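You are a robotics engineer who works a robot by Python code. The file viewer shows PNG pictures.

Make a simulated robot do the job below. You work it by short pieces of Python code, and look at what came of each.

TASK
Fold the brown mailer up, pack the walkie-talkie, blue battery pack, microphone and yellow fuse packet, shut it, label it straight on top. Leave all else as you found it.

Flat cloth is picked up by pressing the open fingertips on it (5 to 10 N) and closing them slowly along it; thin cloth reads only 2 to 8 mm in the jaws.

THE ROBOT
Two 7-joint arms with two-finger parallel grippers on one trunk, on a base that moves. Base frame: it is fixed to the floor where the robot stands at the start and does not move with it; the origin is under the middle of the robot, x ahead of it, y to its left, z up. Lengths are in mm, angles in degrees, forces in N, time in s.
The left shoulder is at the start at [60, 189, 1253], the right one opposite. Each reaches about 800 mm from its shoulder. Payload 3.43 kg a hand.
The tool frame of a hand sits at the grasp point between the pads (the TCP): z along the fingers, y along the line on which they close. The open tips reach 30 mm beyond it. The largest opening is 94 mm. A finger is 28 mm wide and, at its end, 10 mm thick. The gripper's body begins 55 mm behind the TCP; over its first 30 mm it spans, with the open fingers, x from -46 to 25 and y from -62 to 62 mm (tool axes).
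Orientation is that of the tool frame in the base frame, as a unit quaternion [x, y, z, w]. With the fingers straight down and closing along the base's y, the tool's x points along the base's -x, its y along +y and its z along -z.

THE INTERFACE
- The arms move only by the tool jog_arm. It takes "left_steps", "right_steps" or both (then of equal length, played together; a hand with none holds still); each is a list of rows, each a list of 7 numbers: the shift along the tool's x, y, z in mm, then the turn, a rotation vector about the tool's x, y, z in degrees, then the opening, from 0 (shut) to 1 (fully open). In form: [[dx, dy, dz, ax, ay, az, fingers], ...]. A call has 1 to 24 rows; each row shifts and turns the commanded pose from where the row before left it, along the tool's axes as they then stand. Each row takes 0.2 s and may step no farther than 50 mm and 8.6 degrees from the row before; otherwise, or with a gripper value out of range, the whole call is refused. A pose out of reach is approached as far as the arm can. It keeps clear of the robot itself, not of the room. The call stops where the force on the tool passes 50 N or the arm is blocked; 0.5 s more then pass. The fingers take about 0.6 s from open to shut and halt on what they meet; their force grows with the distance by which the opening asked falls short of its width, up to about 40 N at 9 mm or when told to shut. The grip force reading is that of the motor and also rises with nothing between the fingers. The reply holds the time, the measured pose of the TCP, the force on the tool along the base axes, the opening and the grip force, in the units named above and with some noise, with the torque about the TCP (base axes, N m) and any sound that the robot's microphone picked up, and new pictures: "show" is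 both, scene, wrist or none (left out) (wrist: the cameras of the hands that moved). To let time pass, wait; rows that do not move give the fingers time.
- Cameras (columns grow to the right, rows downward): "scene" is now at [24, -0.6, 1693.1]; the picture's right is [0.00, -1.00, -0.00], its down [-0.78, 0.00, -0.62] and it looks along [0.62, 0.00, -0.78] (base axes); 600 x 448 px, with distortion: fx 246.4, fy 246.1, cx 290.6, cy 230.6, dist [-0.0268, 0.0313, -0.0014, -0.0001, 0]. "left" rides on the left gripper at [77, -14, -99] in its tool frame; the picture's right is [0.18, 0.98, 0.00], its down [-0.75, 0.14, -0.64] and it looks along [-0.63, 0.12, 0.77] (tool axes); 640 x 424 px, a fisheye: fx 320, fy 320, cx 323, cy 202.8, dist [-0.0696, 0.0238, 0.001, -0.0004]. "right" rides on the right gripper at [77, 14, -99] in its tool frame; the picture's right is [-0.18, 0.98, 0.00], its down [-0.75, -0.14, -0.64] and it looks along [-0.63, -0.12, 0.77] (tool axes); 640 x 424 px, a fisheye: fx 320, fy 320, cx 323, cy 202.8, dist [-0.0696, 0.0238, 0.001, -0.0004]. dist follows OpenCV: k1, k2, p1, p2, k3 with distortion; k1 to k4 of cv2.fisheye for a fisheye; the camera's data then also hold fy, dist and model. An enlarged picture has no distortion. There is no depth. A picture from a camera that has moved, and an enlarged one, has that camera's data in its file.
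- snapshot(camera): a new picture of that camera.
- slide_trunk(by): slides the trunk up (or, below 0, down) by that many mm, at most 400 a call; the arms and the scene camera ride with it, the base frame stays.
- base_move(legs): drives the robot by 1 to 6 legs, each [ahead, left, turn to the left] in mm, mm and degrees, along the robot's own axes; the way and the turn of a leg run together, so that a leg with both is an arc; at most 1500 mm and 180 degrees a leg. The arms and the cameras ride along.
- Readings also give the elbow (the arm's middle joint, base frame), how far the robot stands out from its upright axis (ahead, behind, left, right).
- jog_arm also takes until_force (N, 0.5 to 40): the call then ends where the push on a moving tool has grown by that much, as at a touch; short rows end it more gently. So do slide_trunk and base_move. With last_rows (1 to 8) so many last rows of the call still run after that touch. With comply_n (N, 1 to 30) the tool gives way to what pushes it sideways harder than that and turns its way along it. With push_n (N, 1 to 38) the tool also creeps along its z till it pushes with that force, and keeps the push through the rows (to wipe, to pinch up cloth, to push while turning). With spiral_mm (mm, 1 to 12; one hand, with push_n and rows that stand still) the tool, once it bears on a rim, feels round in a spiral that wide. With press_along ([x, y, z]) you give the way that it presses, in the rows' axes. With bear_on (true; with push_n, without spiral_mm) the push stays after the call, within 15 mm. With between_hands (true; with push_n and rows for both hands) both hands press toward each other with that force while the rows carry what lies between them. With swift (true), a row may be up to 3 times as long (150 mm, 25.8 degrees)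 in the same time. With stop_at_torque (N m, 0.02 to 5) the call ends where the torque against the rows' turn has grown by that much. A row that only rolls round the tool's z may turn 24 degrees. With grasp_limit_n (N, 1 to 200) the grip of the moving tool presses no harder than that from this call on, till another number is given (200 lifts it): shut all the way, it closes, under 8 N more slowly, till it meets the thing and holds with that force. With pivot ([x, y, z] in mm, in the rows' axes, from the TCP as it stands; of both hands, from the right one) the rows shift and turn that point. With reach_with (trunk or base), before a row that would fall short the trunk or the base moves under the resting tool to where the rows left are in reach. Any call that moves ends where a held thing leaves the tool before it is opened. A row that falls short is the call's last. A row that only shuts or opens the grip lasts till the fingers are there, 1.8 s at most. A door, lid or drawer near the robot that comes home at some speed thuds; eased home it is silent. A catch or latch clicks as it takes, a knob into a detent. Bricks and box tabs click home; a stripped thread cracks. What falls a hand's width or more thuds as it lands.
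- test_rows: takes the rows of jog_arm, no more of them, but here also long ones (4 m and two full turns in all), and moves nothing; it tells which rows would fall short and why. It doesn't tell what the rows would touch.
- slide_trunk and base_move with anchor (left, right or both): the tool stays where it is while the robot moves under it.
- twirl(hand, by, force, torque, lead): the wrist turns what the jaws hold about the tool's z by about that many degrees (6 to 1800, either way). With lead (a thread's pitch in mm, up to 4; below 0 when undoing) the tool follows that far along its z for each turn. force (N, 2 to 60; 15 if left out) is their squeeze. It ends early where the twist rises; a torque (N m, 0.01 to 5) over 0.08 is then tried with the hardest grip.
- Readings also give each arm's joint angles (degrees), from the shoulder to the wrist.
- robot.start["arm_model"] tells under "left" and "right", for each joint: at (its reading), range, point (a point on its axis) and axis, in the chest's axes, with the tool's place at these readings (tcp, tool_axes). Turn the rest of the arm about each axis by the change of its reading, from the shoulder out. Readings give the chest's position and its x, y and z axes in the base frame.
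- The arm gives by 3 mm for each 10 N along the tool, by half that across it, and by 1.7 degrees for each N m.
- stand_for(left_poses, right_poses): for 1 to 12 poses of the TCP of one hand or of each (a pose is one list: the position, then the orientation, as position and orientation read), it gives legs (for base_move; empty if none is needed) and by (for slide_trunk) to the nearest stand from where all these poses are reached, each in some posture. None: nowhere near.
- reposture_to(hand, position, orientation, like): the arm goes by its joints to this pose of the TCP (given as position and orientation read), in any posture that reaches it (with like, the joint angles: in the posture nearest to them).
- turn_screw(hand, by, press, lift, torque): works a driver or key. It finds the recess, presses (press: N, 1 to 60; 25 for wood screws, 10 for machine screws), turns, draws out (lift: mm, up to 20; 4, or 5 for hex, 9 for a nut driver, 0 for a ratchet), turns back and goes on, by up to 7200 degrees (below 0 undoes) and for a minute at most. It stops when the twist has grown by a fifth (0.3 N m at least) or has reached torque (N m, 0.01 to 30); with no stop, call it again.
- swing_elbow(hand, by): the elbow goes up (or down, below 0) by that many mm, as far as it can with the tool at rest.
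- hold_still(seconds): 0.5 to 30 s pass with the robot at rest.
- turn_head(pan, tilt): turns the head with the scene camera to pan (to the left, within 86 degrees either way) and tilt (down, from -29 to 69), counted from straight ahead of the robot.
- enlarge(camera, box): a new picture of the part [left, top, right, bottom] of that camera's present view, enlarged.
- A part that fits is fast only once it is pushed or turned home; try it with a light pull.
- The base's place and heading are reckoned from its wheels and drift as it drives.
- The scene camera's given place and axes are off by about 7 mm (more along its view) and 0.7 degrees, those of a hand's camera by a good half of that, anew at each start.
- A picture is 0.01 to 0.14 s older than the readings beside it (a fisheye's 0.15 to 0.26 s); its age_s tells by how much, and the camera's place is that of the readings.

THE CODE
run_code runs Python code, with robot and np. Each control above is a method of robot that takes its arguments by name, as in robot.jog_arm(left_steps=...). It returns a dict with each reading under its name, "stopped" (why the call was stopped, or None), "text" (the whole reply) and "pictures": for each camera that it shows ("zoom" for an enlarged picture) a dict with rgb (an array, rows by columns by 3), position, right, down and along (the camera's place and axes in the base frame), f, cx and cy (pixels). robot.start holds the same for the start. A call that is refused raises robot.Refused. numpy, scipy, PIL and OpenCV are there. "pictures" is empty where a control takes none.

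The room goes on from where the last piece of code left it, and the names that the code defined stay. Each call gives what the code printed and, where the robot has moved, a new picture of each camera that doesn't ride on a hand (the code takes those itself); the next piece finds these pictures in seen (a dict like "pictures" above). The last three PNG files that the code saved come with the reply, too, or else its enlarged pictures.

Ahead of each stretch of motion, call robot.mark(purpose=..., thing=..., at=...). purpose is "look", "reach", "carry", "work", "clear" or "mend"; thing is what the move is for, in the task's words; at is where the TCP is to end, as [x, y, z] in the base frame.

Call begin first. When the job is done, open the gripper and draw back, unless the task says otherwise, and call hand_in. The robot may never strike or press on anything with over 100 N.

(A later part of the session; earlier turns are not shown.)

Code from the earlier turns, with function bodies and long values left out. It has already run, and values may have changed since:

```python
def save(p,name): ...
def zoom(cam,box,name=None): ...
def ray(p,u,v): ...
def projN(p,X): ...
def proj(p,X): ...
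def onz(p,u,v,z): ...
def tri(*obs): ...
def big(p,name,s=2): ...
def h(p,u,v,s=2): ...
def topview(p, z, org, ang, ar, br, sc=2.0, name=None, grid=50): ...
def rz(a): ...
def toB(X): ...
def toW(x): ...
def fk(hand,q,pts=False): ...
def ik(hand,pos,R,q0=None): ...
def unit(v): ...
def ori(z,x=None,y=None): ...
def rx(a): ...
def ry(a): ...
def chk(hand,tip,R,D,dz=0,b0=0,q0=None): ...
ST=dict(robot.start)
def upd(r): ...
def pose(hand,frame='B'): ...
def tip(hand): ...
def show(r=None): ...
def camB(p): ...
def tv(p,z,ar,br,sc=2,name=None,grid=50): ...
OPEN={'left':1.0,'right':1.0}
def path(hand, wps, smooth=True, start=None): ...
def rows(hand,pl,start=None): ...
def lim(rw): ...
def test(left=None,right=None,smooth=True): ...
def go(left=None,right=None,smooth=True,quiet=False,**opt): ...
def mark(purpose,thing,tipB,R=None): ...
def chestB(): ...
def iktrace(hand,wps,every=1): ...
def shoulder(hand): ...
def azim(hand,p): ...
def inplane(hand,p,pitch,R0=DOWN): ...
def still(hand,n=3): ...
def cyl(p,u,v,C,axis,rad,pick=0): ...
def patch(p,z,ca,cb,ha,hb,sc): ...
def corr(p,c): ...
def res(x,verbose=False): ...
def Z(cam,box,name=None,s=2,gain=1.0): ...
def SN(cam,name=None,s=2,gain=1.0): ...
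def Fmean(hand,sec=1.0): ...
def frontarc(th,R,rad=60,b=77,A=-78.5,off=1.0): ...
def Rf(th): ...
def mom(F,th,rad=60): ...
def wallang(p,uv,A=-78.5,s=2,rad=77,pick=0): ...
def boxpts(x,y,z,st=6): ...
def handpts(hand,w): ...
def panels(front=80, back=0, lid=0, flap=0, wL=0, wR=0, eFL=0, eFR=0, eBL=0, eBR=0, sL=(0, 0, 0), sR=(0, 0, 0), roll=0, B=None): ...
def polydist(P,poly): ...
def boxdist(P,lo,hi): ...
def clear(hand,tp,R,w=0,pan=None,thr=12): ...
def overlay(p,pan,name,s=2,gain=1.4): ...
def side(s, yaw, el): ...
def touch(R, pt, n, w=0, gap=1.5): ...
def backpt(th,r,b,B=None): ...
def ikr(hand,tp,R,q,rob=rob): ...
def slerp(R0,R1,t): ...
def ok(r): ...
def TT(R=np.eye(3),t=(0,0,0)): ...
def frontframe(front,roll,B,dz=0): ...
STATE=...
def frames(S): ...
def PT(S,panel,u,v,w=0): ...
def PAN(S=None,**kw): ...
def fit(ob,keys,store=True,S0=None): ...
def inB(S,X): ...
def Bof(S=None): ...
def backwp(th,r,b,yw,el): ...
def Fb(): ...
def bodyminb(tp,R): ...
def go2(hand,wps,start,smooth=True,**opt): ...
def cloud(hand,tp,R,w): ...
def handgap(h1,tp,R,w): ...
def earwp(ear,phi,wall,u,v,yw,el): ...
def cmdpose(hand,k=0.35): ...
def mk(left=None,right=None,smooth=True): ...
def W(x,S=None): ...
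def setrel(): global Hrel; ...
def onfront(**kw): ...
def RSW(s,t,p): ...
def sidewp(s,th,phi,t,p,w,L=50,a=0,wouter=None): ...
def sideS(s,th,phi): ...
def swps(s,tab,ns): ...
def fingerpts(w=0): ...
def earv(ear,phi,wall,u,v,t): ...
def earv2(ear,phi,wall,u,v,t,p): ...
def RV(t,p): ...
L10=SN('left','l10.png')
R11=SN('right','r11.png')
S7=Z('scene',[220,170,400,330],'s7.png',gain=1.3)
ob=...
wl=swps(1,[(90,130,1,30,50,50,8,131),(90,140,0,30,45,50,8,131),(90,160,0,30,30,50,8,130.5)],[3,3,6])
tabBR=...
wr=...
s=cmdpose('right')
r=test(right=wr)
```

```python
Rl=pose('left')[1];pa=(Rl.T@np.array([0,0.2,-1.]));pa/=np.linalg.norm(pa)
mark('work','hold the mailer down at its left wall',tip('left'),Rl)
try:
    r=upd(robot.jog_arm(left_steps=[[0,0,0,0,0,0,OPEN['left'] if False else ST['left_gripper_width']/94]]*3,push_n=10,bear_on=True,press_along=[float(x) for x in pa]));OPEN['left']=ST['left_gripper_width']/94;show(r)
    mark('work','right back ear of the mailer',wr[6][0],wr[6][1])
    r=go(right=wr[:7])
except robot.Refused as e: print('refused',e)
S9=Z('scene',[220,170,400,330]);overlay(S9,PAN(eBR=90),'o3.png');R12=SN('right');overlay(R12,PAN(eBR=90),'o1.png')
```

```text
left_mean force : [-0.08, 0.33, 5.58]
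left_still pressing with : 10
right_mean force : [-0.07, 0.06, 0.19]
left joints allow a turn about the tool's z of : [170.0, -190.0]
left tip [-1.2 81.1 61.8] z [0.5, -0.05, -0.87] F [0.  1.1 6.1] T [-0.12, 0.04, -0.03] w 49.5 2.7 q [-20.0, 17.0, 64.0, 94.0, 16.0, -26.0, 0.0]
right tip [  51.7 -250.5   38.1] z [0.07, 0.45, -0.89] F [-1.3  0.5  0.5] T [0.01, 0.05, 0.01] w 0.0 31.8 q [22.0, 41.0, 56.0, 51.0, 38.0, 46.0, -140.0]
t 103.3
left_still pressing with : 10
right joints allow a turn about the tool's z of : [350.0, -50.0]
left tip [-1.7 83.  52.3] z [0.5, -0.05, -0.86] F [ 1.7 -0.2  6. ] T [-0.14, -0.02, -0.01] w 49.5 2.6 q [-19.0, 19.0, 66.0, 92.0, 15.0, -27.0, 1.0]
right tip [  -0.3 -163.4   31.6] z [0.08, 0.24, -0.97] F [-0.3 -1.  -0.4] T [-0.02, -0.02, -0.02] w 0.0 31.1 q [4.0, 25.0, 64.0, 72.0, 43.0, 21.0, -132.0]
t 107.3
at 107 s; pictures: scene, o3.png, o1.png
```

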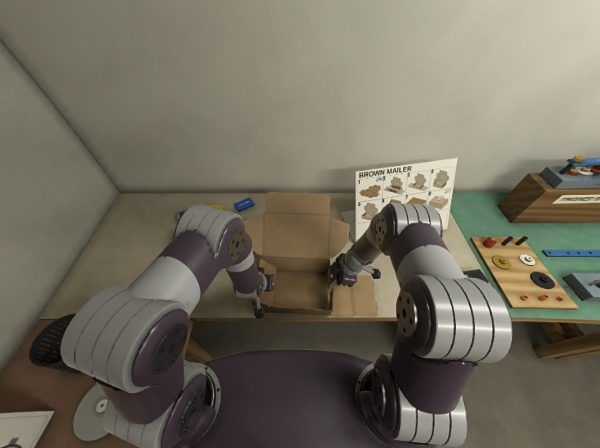

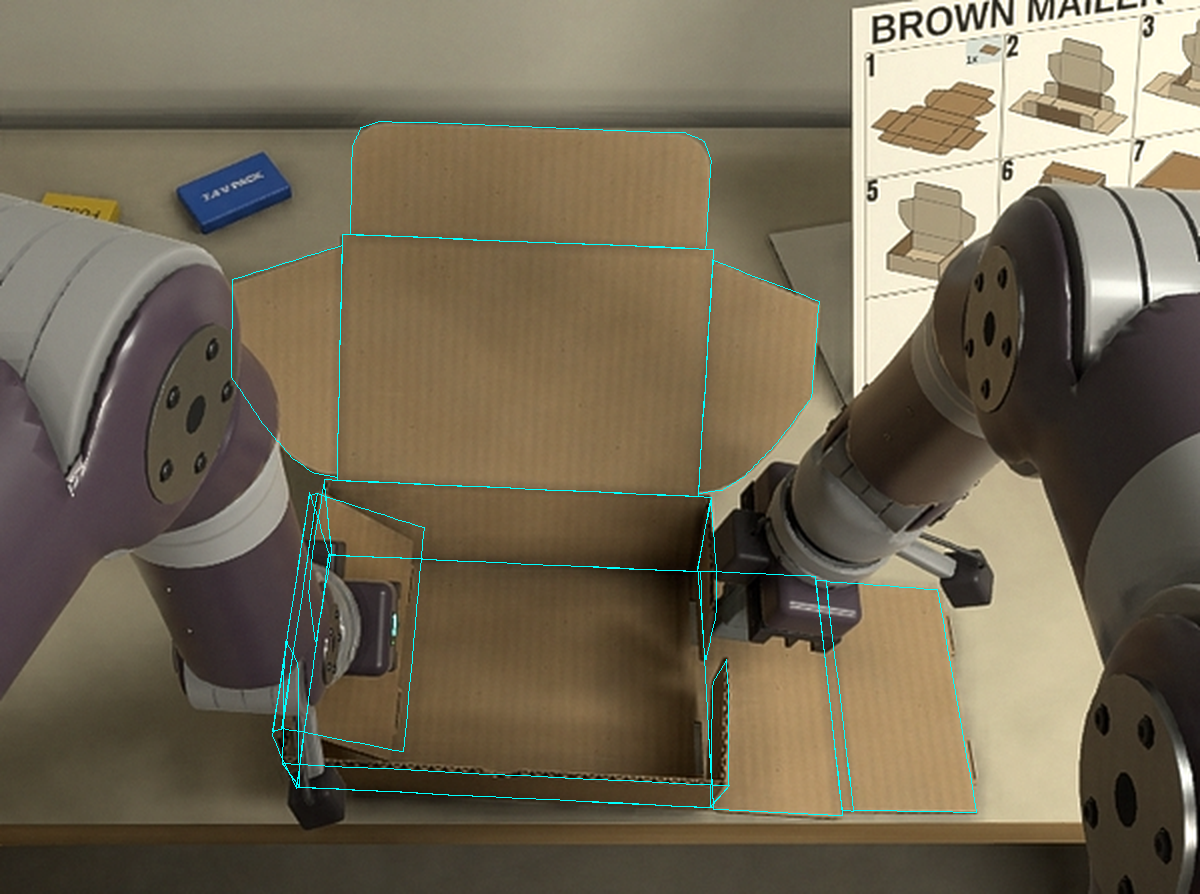

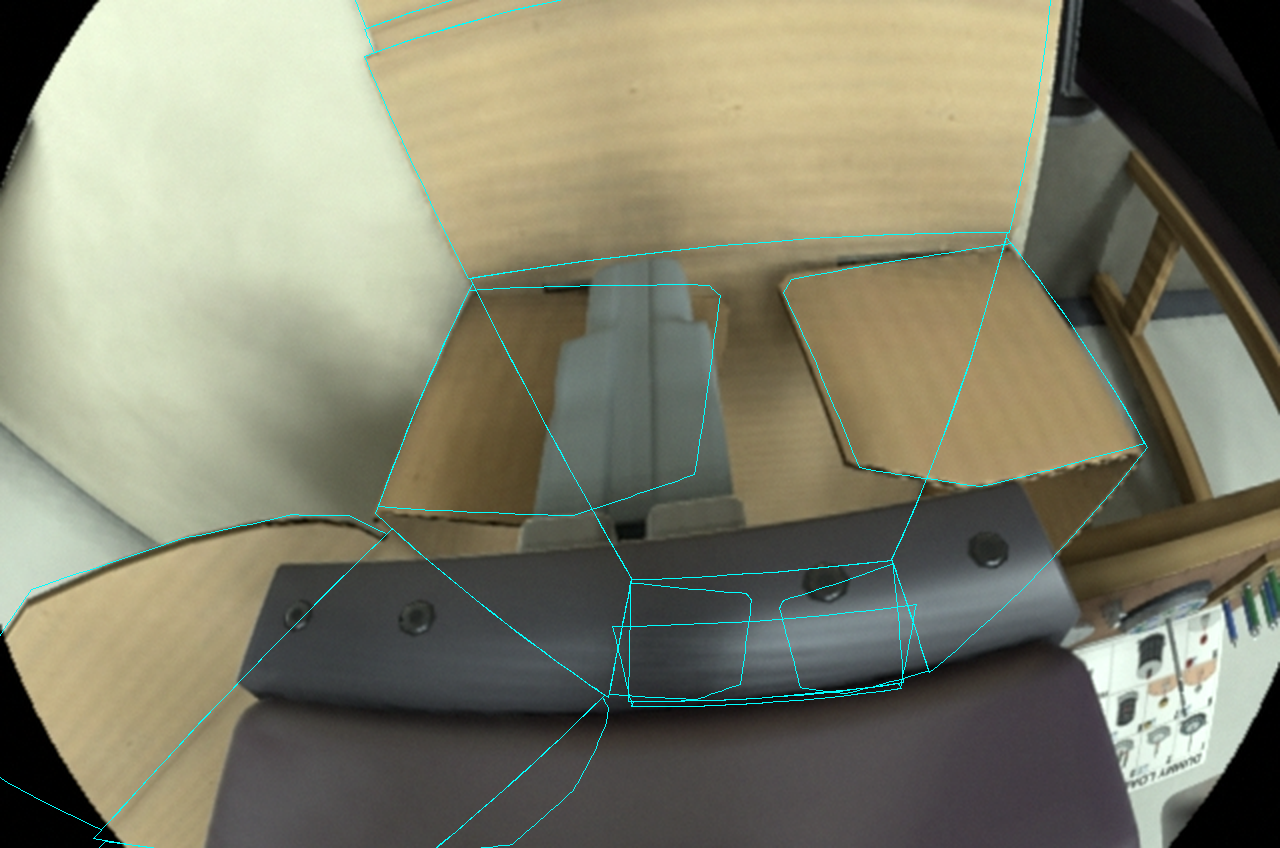

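```python
mark('work','right back ear of the mailer',wr[9][0],wr[9][1])
r=go(right=wr[7:])
L12=SN('left','l12.png');R13=SN('right');overlay(R13,PAN(eBR=164),'o1.png');z1=Z('left',[380,0,520,100],'z1.png',gain=1.8,s=1)
```

```text
left_still pressing with : 10
right joints allow a turn about the tool's z of : [300.0, -70.0]
left tip [-0.5 85.4 47.1] z [0.5, -0.05, -0.87] F [ 0.8 -2.   4.6] T [-0.16, -0.01, -0.01] w 49.2 0.5 q [-19.0, 20.0, 66.0, 91.0, 14.0, -27.0, 1.0]
right tip [ 36.  -99.1  34.5] z [0.08, 0.17, -0.98] F [-1.3 -0.4 -0.2] T [-0.01, -0.01, 0.02] w 0.0 31.0 q [-8.0, 36.0, 48.0, 74.0, 30.0, 19.0, -107.0]
t 109.0
at 109 s; pictures: scene, l12.png, o1.png, z1.png
```

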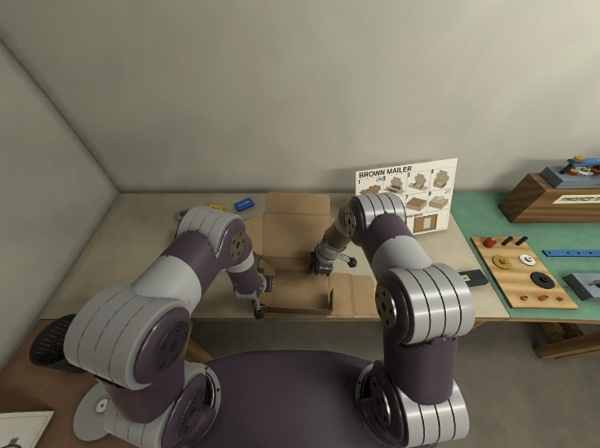

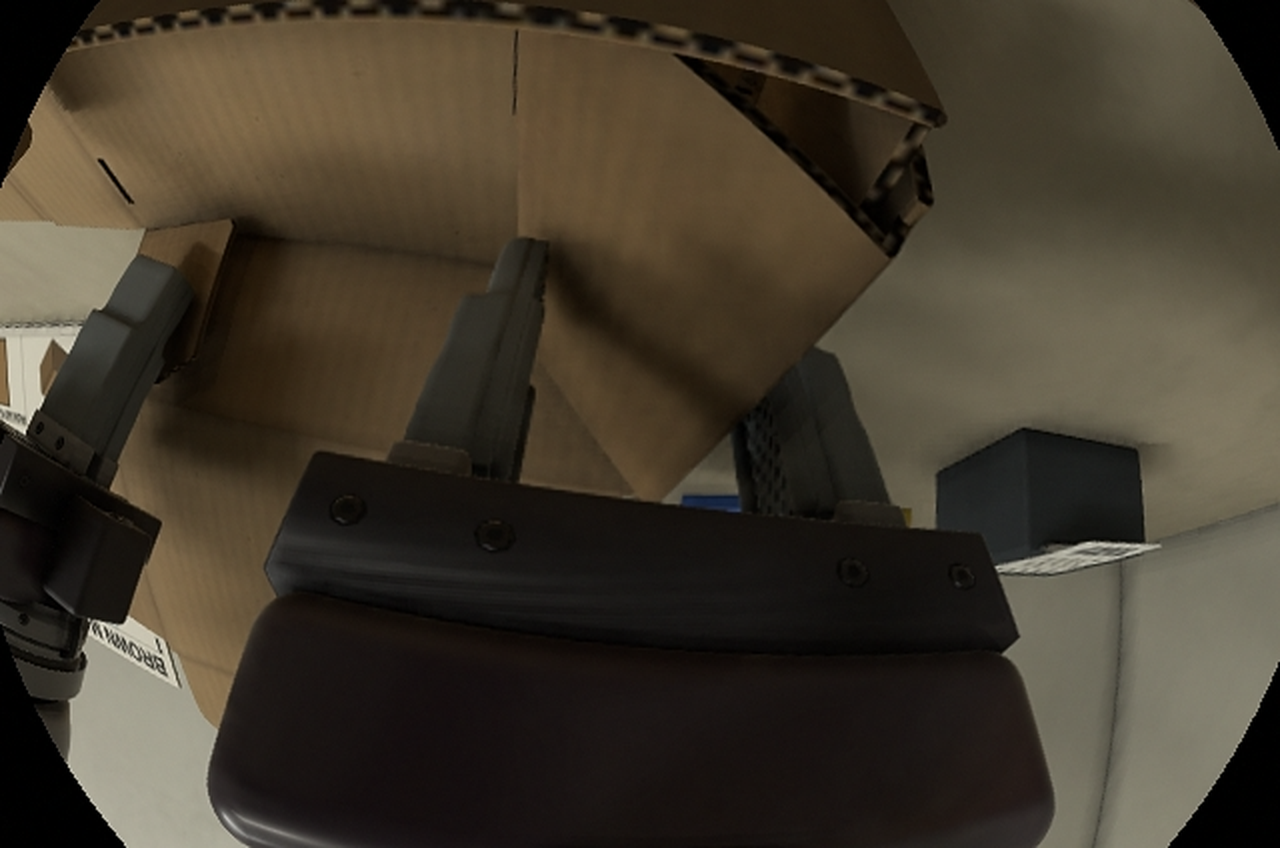

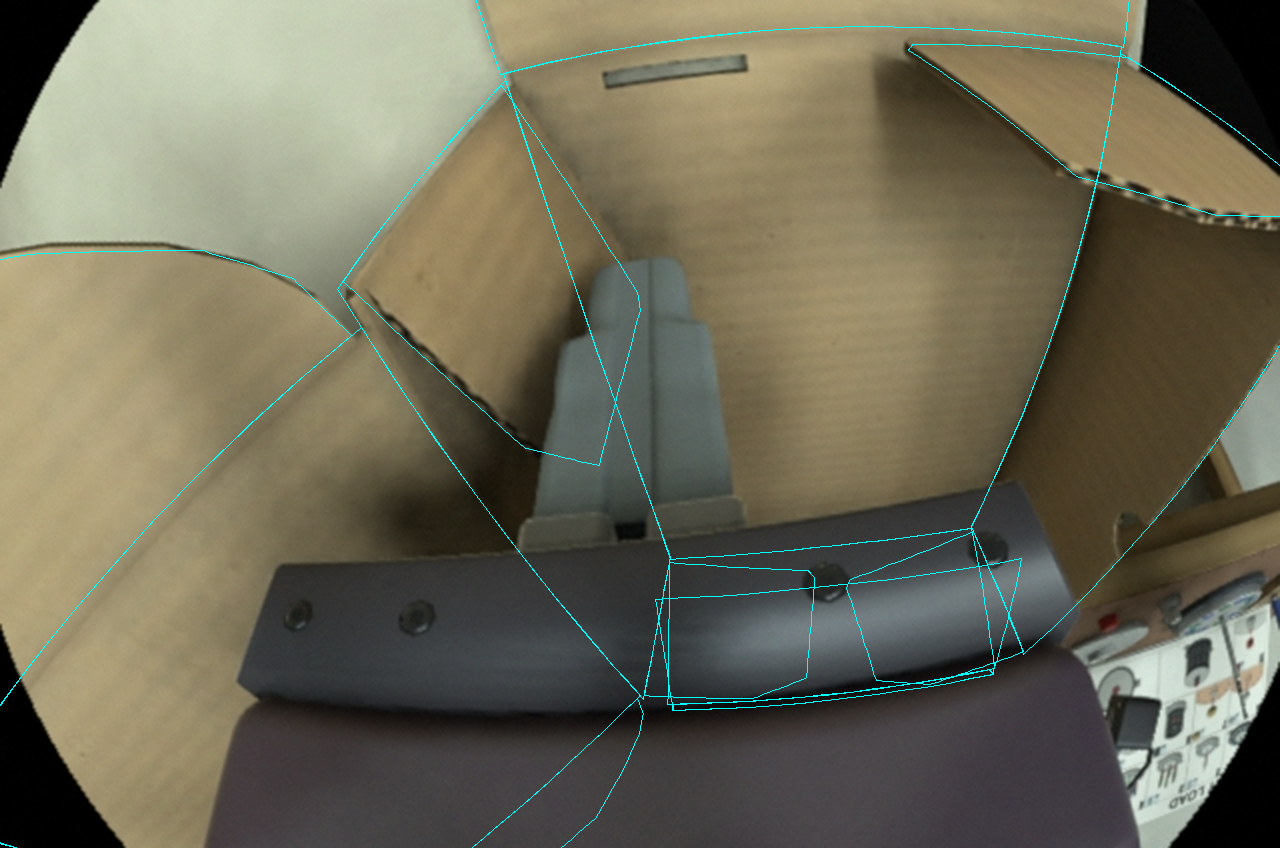

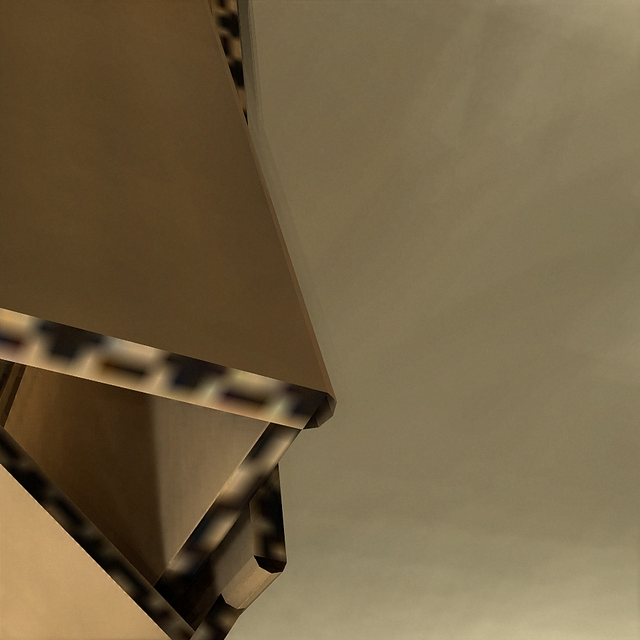

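```python
ob=[(L12,(100,160),'base',26.6,-121.25),(L12,(132,203),'base',60,-121.25),(L12,(889,256),'inL',-78.5,0,-1.4),(L12,(931,203),'outL',-82,78.5,-1.4),(L12,(944,120),'front',-77.3,125.5,0),
(L12,(515,114),'inL',-26.6,79,0),(R13,(604,80),'base',60,-121.25),(R13,(747,63),'base',26.6,-121.25),(R13,(347,297),'back',78,-125.5,0),(R13,(1063,170),'eFR',-60,-75.5,0),(R13,(362,332),'lid',2,-117)]
STATE.update(eBR=164,iL=85)
fit(ob,['a','b','yaw','front','back','oL','rL','iL'])
overlay(L12,PAN(),'o2.png')
z1=Z('left',[400,50,490,140],'z1.png',gain=1.8,s=1)
print(inB(STATE,tip('left')))
```

```text
{'a': -19.1, 'b': -22.6, 'yaw': -2.7, 'front': 81.3, 'back': 80.7, 'oL': 89.8, 'rL': 28.3, 'iL': 110.6} res [2.9 1.9 1.5 0.8 1.3 0.1 0.8 0.7 0.2 0.9 2.1]
[ 13.4 108.8  46.6]
at 109 s; pictures: o2.png, z1.png
```

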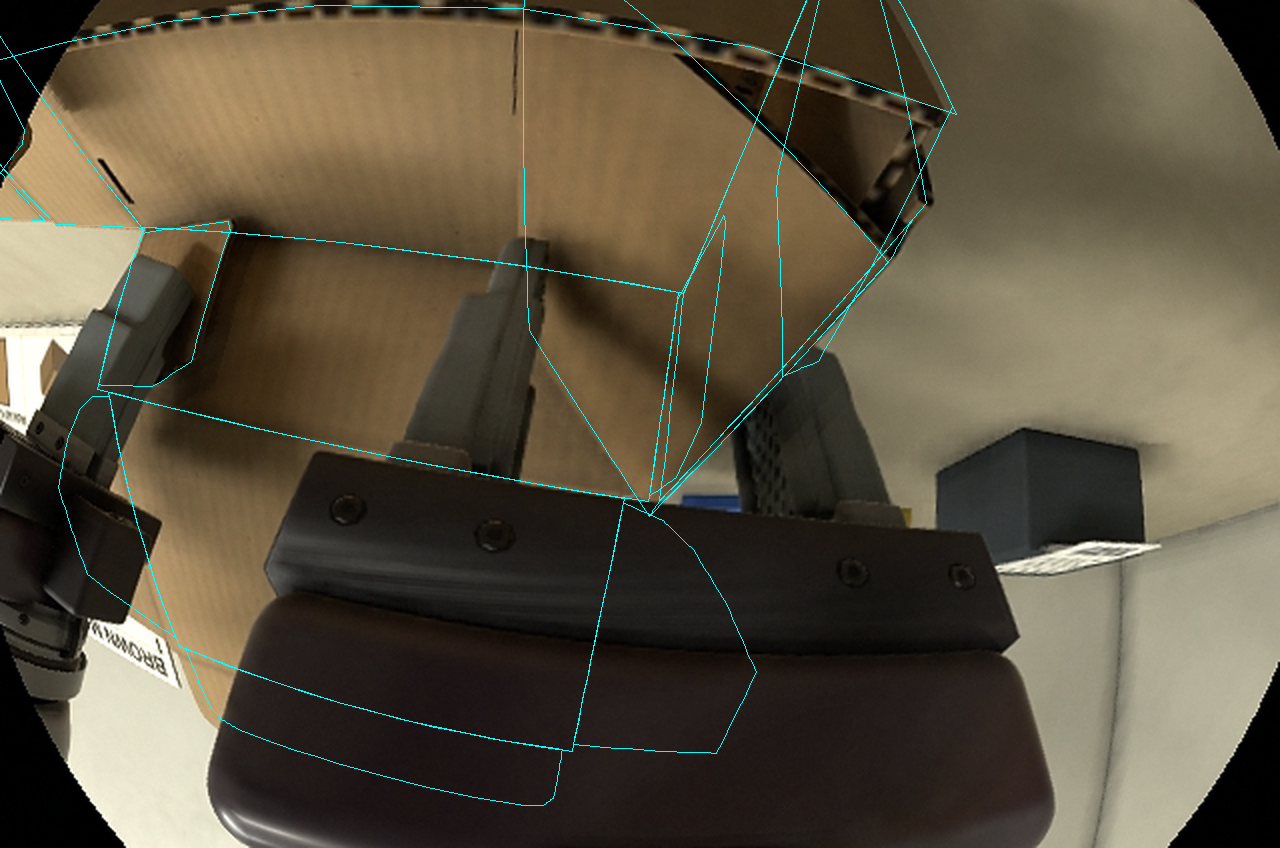

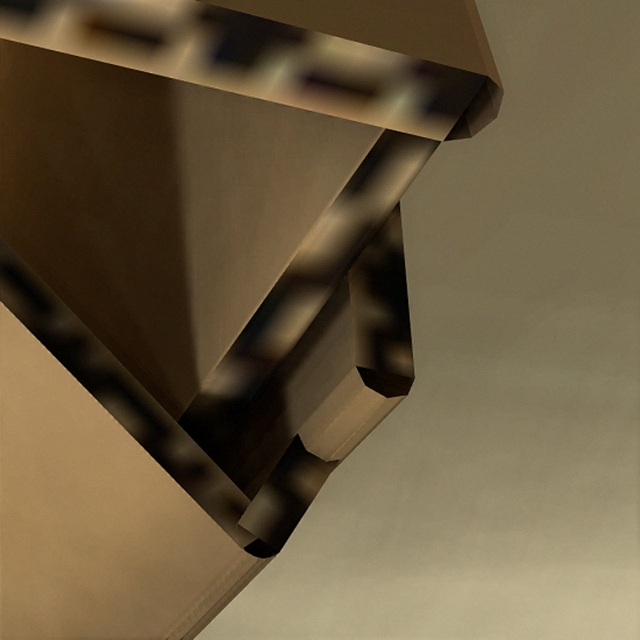

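```python
STATE.update(a=-17.5,b=-23.2,yaw=-3.0,front=80.5,back=81.2)
wr=[(W((42,-90,52)),RV(8,3),0,2),(W((16,-116,86)),RV(3,1),0.05,3),(W((0,-127,97)),RV(0,0),58/94,3)]
iktrace('right',wr,2)
mark('reach','both right ears of the mailer',wr[-1][0],wr[-1][1])
r=go(right=wr)
R14=SN('right');STATE.update(eBR=86);overlay(R14,PAN(),'o1.png');S10=Z('scene',[270,230,360,320]);overlay(S10,PAN(),'o3.png')
```

```text
1 [  -7.5   34.7   47.1   76.7   27.3   18.4 -105.1] 0.0
3 [ -6.8  30.1  45.3  83.7  18.8  18.4 -97.9] 0.0
5 [ -6.7  25.6  43.7  89.7   8.3  19.7 -87.9] 0.0
7 [ -6.9  23.   43.7  92.6   2.7  20.3 -82.5] 0.0
left_still pressing with : 10
right joints allow a turn about the tool's z of : [250.0, -90.0]
left tip [-1.4 85.  45.7] z [0.5, -0.05, -0.87] F [ 0.9 -1.6  3. ] T [-0.14, -0.0, -0.01] w 49.1 0.9 q [-19.0, 20.0, 66.0, 91.0, 15.0, -27.0, 1.0]
right tip [ -24.6 -152.1   97.4] z [0.0, -0.01, -1.0] F [-0.3 -0.2 -0.6] T [-0.0, -0.01, 0.03] w 58.8 0.1 q [-7.0, 22.0, 43.0, 95.0, -1.0, 20.0, -78.0]
t 111.1
at 111 s; pictures: scene, o1.png, o3.png
```

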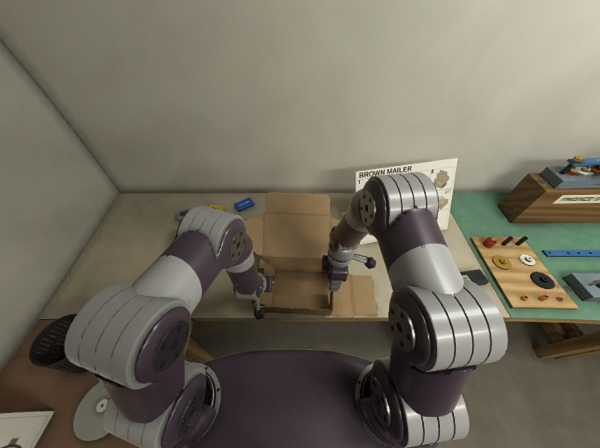

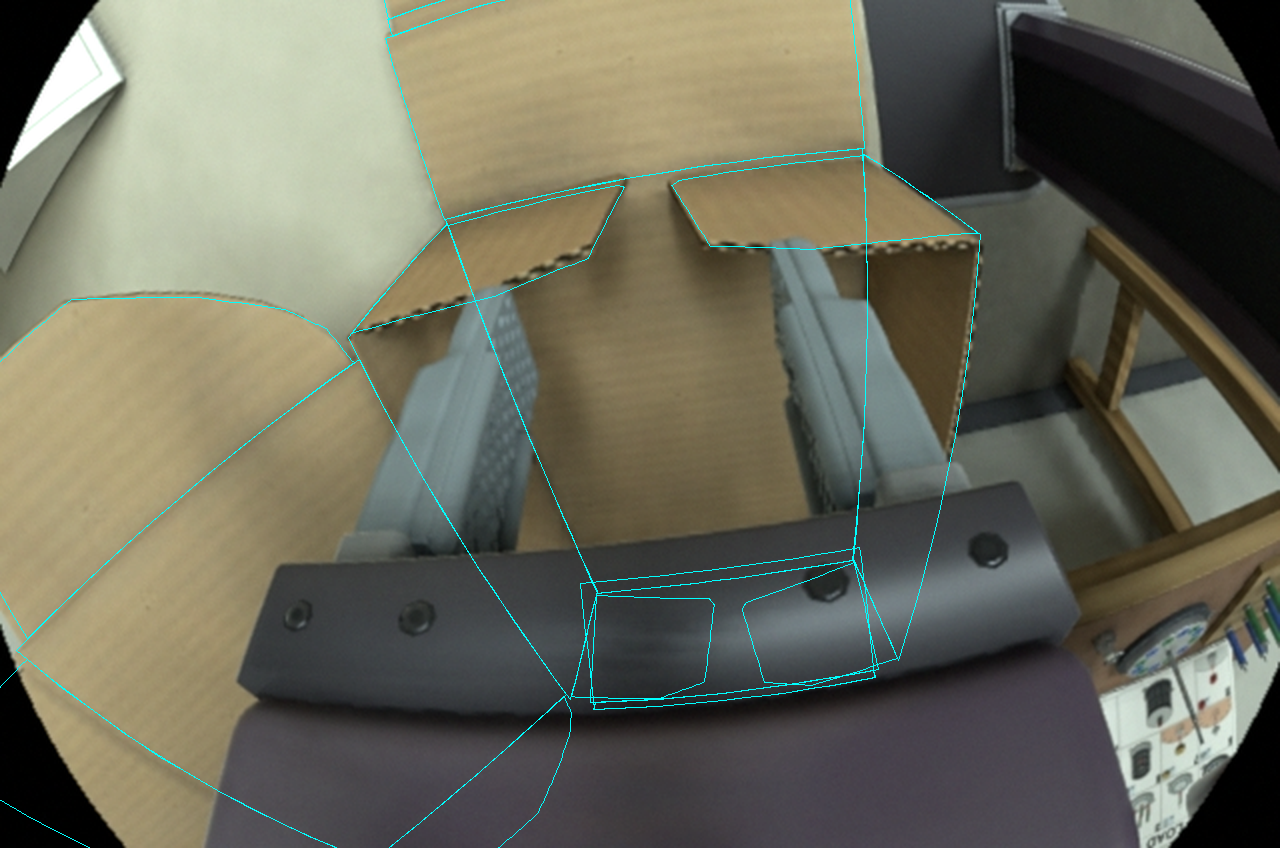

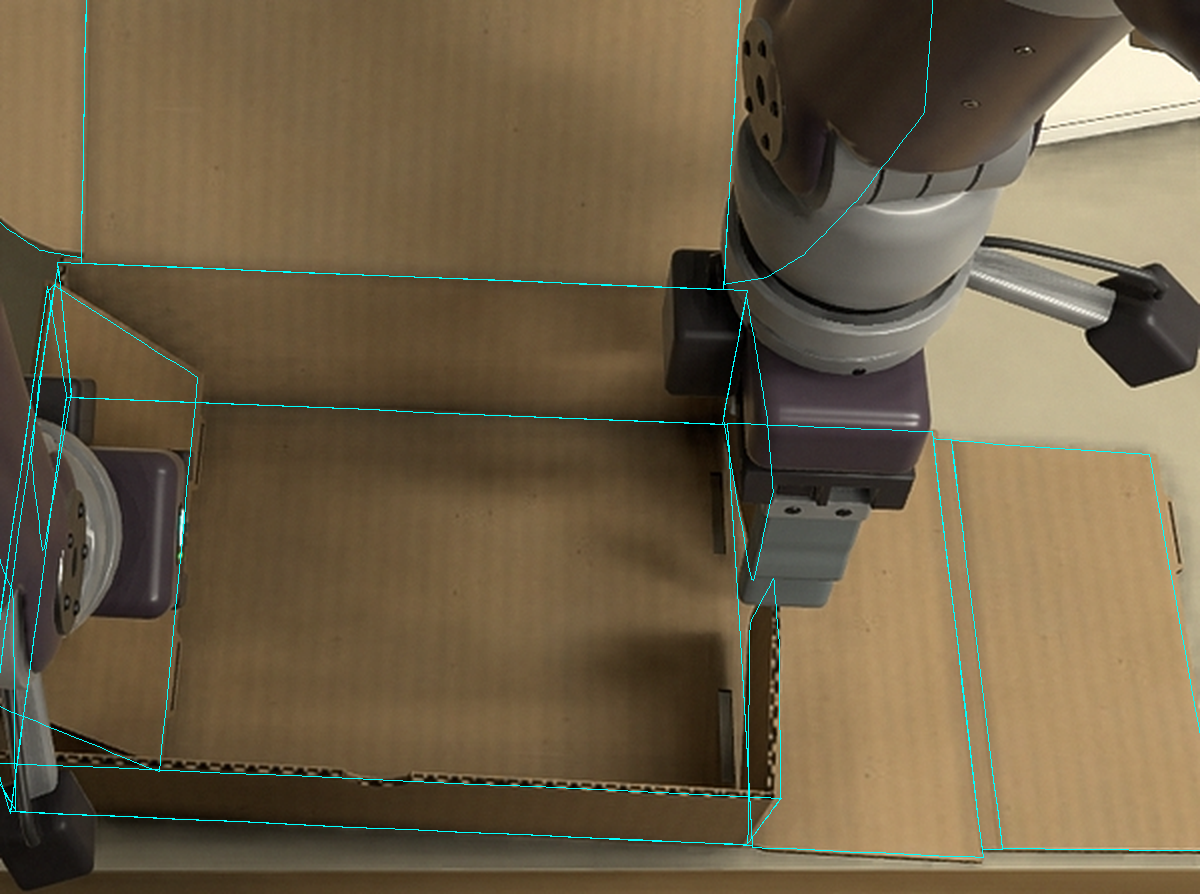

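```python
wr=[(W((0,-129,79)),RV(0,0),57/94,3),(W((0,-128.5,74)),RV(0,0),45/94,3),(W((0,-128,69.5)),RV(0,0),34/94,3),(None,None,None,1)]
tl=tip('left');Rl=pose('left')[1];OPEN['left']=49.2/94
wl=[(tl+[0,0,0.5],Rl,None,3),(tl+[0,0,2],Rl,None,2)]
mark('work','draw front and back walls of the mailer upright',wr[2][0],wr[2][1])
r=go(left=wl,right=wr,until_force=12)
R15=SN('right');overlay(R15,PAN(front=89,back=89),'o1.png');S11=Z('scene',[270,230,360,320]);overlay(S11,PAN(front=89,back=89),'o3.png');L13=SN('left','l13.png')
```

```text
left joints allow a turn about the tool's z of : [170.0, -180.0]
right joints allow a turn about the tool's z of : [250.0, -90.0]
left tip [-1.4 85.8 47.9] z [0.5, -0.05, -0.87] F [-0.1  0.4  0.8] T [-0.04, -0.02, 0.04] w 49.1 0.7 q [-19.0, 19.0, 66.0, 91.0, 15.0, -27.0, 1.0]
right tip [ -23.1 -149.3   72.2] z [0.01, 0.01, -1.0] F [-0.1 -0.1  7.1] T [-0.0, 0.02, 0.0] w 33.8 0.1 q [-7.0, 26.0, 44.0, 92.0, 1.0, 17.0, -81.0]
t 114.3
at 114 s; pictures: scene, o1.png, o3.png, l13.png
```

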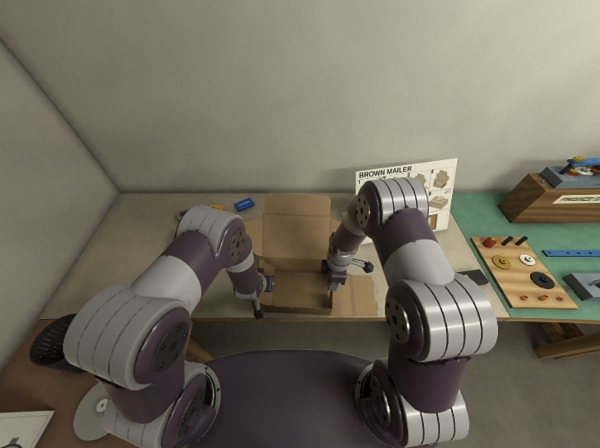

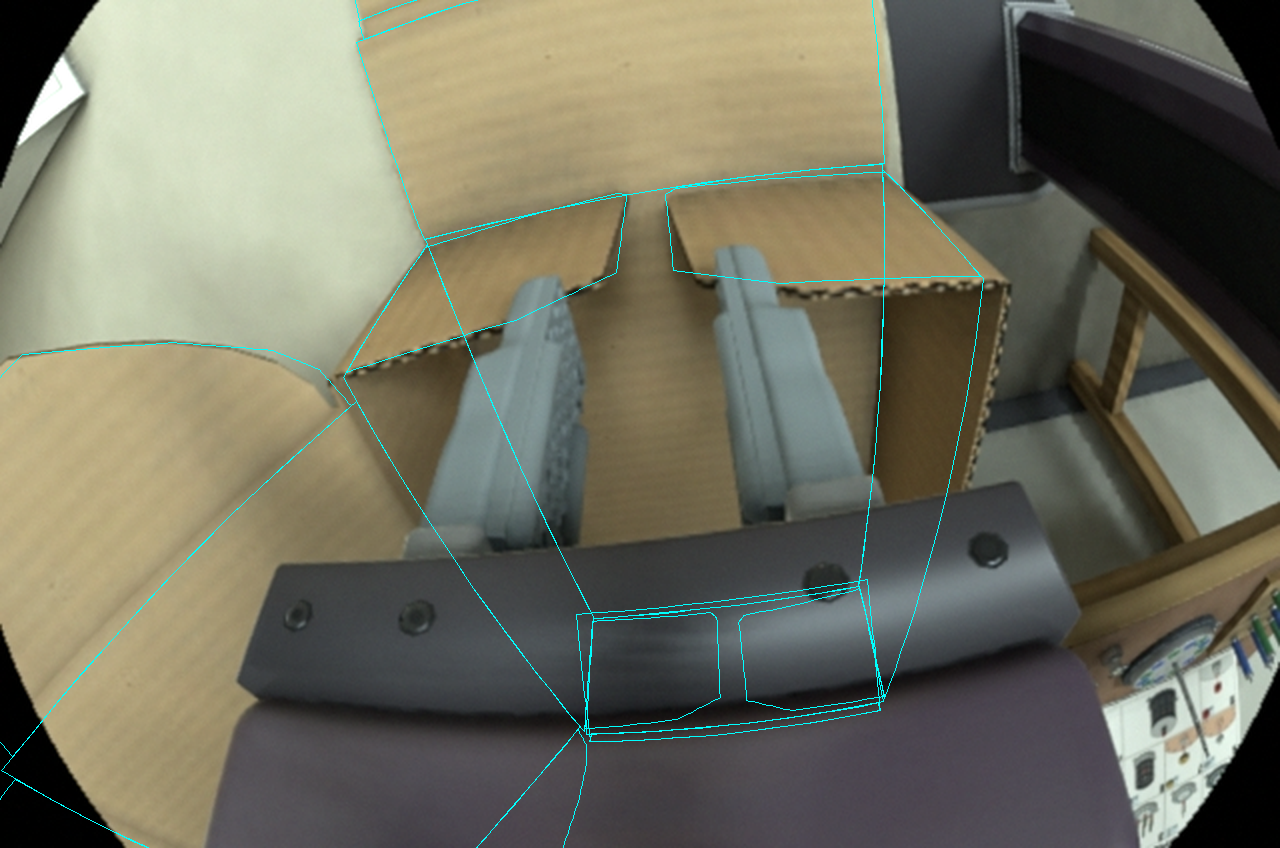

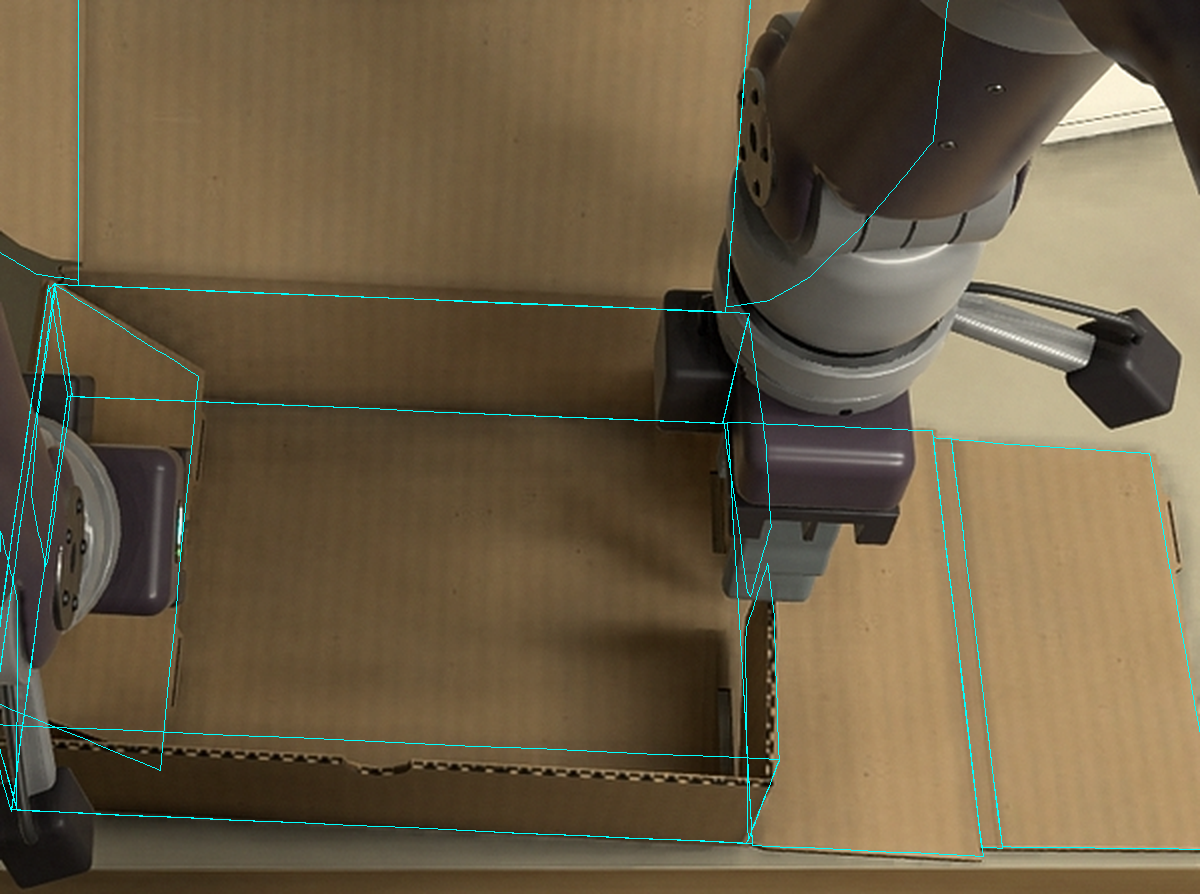

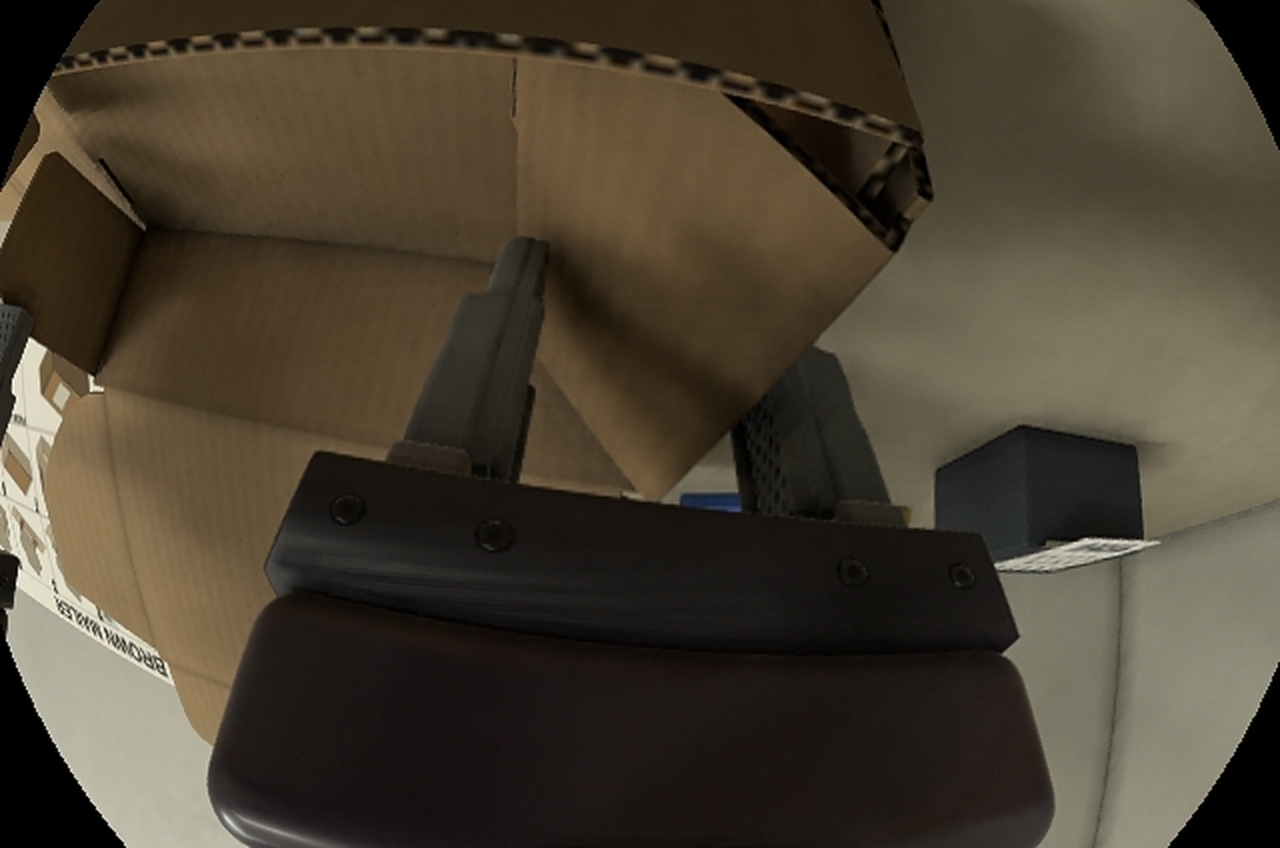

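```python
ob=[(L13,(101,160),'base',26.6,-121.25),(L13,(132,203),'base',60,-121.25),(L13,(896,251),'inL',-78.5,0,-1.4),(L13,(932,197),'outL',-82,78.5,-1.4),(L13,(922,138),'front',-77.3,125.5,0),
(L13,(513,116),'inL',-26.6,79,0),(R15,(328,382),'back',78,-125.5,0),(R15,(1008,284),'front',-77.3,-125.5,0),(R15,(698,282),'eFR',-60,-75.5,0),(R15,(606,274),'eBR',60,-75.5,0),(R15,(338,409),'lid',2,-117),
(R15,(359,41),'outR',82,-78.5),(S11,(982,858),'outR',-82,-78.5),(S11,(935,432),'outR',82,-78.5),(S11,(773,783),'front',-77.3,-125.5,0),(S11,(725,688),'base',-26.6,-121.25)]
fit(ob,['a','b','yaw','front','back','oL','rL','iL','eFR','eBR'])
print(inB(STATE,tip('right')),Fmean('right',0.5) if False else '')
z1=Z('right',[230,70,420,200],'z1.png',gain=1.3);overlay(z1,PAN(),'z1.png')
z2=Z('left',[400,50,490,140],'z2.png',gain=1.8,s=1)
```

```text
{'a': -18.1, 'b': -22.3, 'yaw': -3.1, 'front': 84.3, 'back': 85.2, 'oL': 89.0, 'rL': 29.2, 'iL': 109.3, 'eFR': 87.5, 'eBR': 83.6} res [3.  1.8 2.  1.2 0.8 0.4 1.3 1.3 0.6 2.  1.4 1.3 0.4 1.6 1.5 1.1]
[   1.8 -127.1   71.7]
at 114 s; pictures: z1.png, z2.png
```

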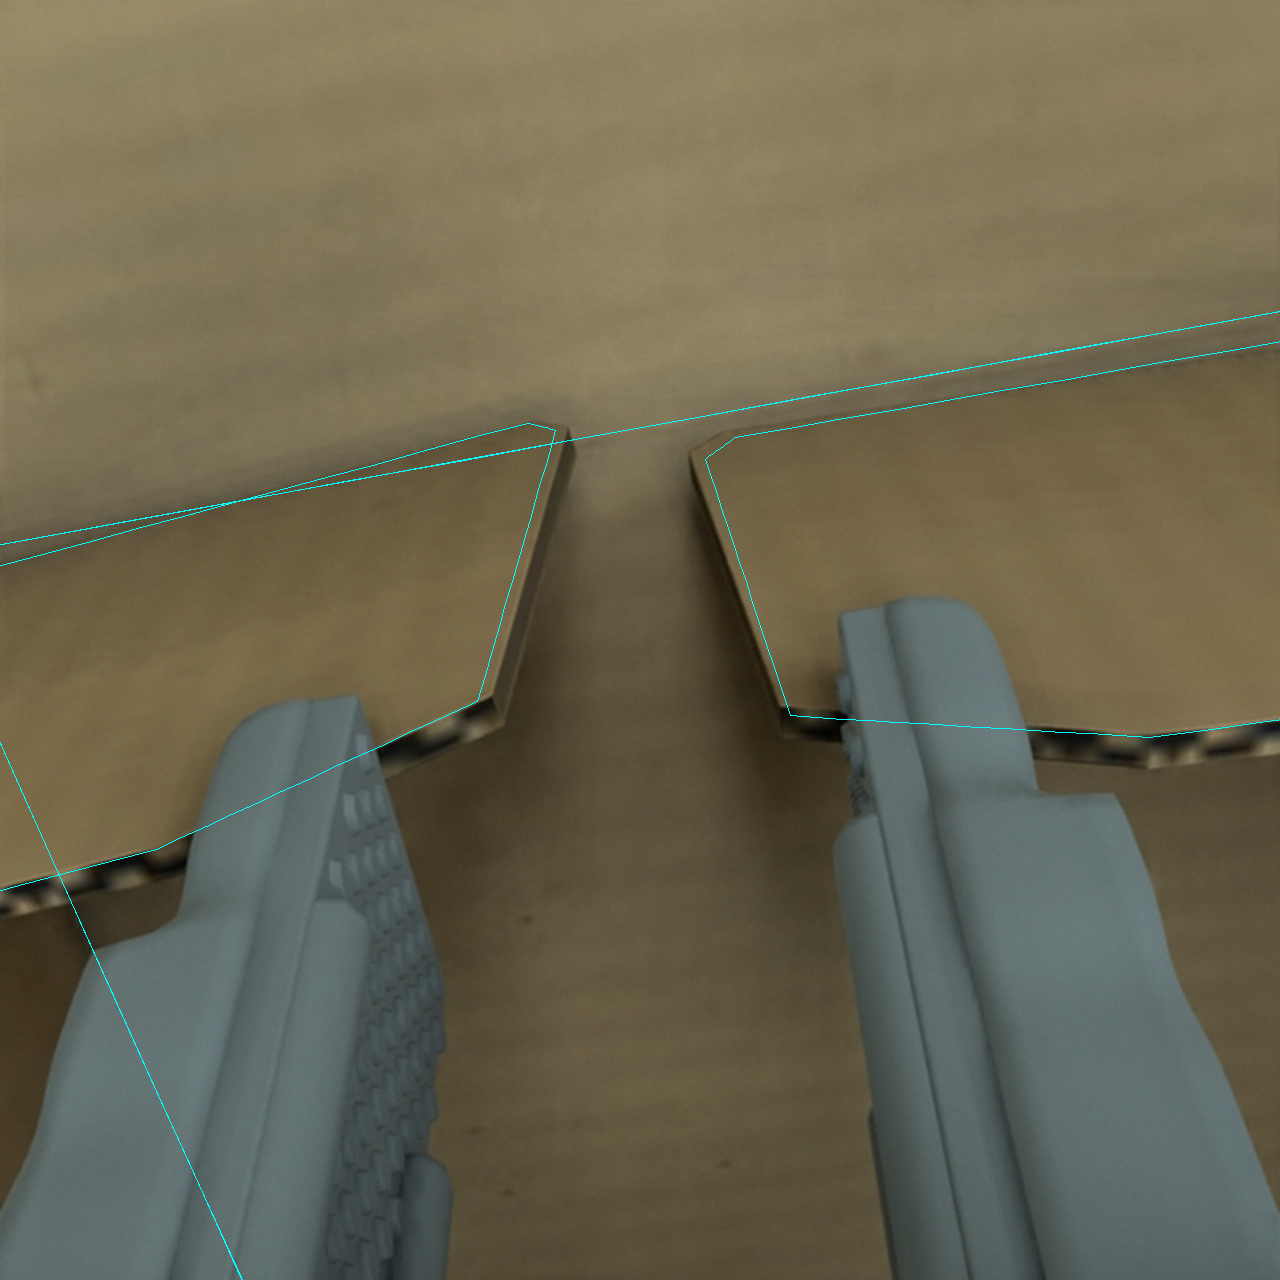

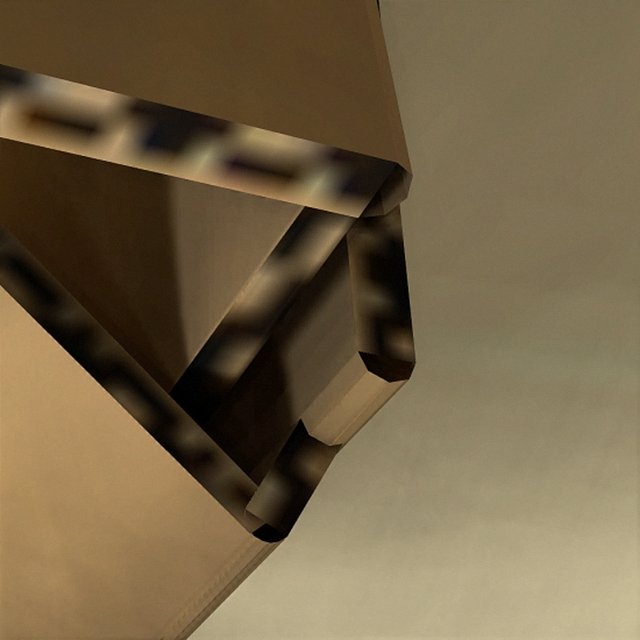

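```python
mark('work','draw front and back walls of the mailer upright',W((1,-127,66.5)),RV(0,0))
r=upd(robot.jog_arm(right_steps=[[0,0,1.7,0,0,0,33.8/94],[0,0,1.9,0,0,0,29.7/94],[0,0,1.6,0,0,0,25.6/94],[0,0,0,0,0,0,21.5/94],[0,0,0,0,0,0,21.5/94]]));OPEN['right']=21.5/94;show(r)
R15=SN('right');overlay(R15,PAN(front=89,back=89),'o1.png');L13=SN('left','l13.png')
```

```text
left_mean force : [-0.54, 0.2, 0.36]
right_mean force : [-0.66, -1.47, 10.0]
right joints allow a turn about the tool's z of : [250.0, -90.0]
left tip [-1.9 86.1 47.9] z [0.5, -0.05, -0.87] F [-0.2 -0.3 -0.9] T [-0.07, 0.04, 0.03] w 49.4 1.3 q [-19.0, 19.0, 66.0, 91.0, 15.0, -27.0, 1.0]
right tip [ -24.  -149.1   67.4] z [0.0, 0.0, -1.0] F [-0.2 -1.5  9.6] T [-0.05, 0.02, -0.02] w 20.1 0.0 q [-7.0, 27.0, 44.0, 92.0, 0.0, 17.0, -80.0]
t 115.3
at 115 s; pictures: scene, o1.png, l13.png
```

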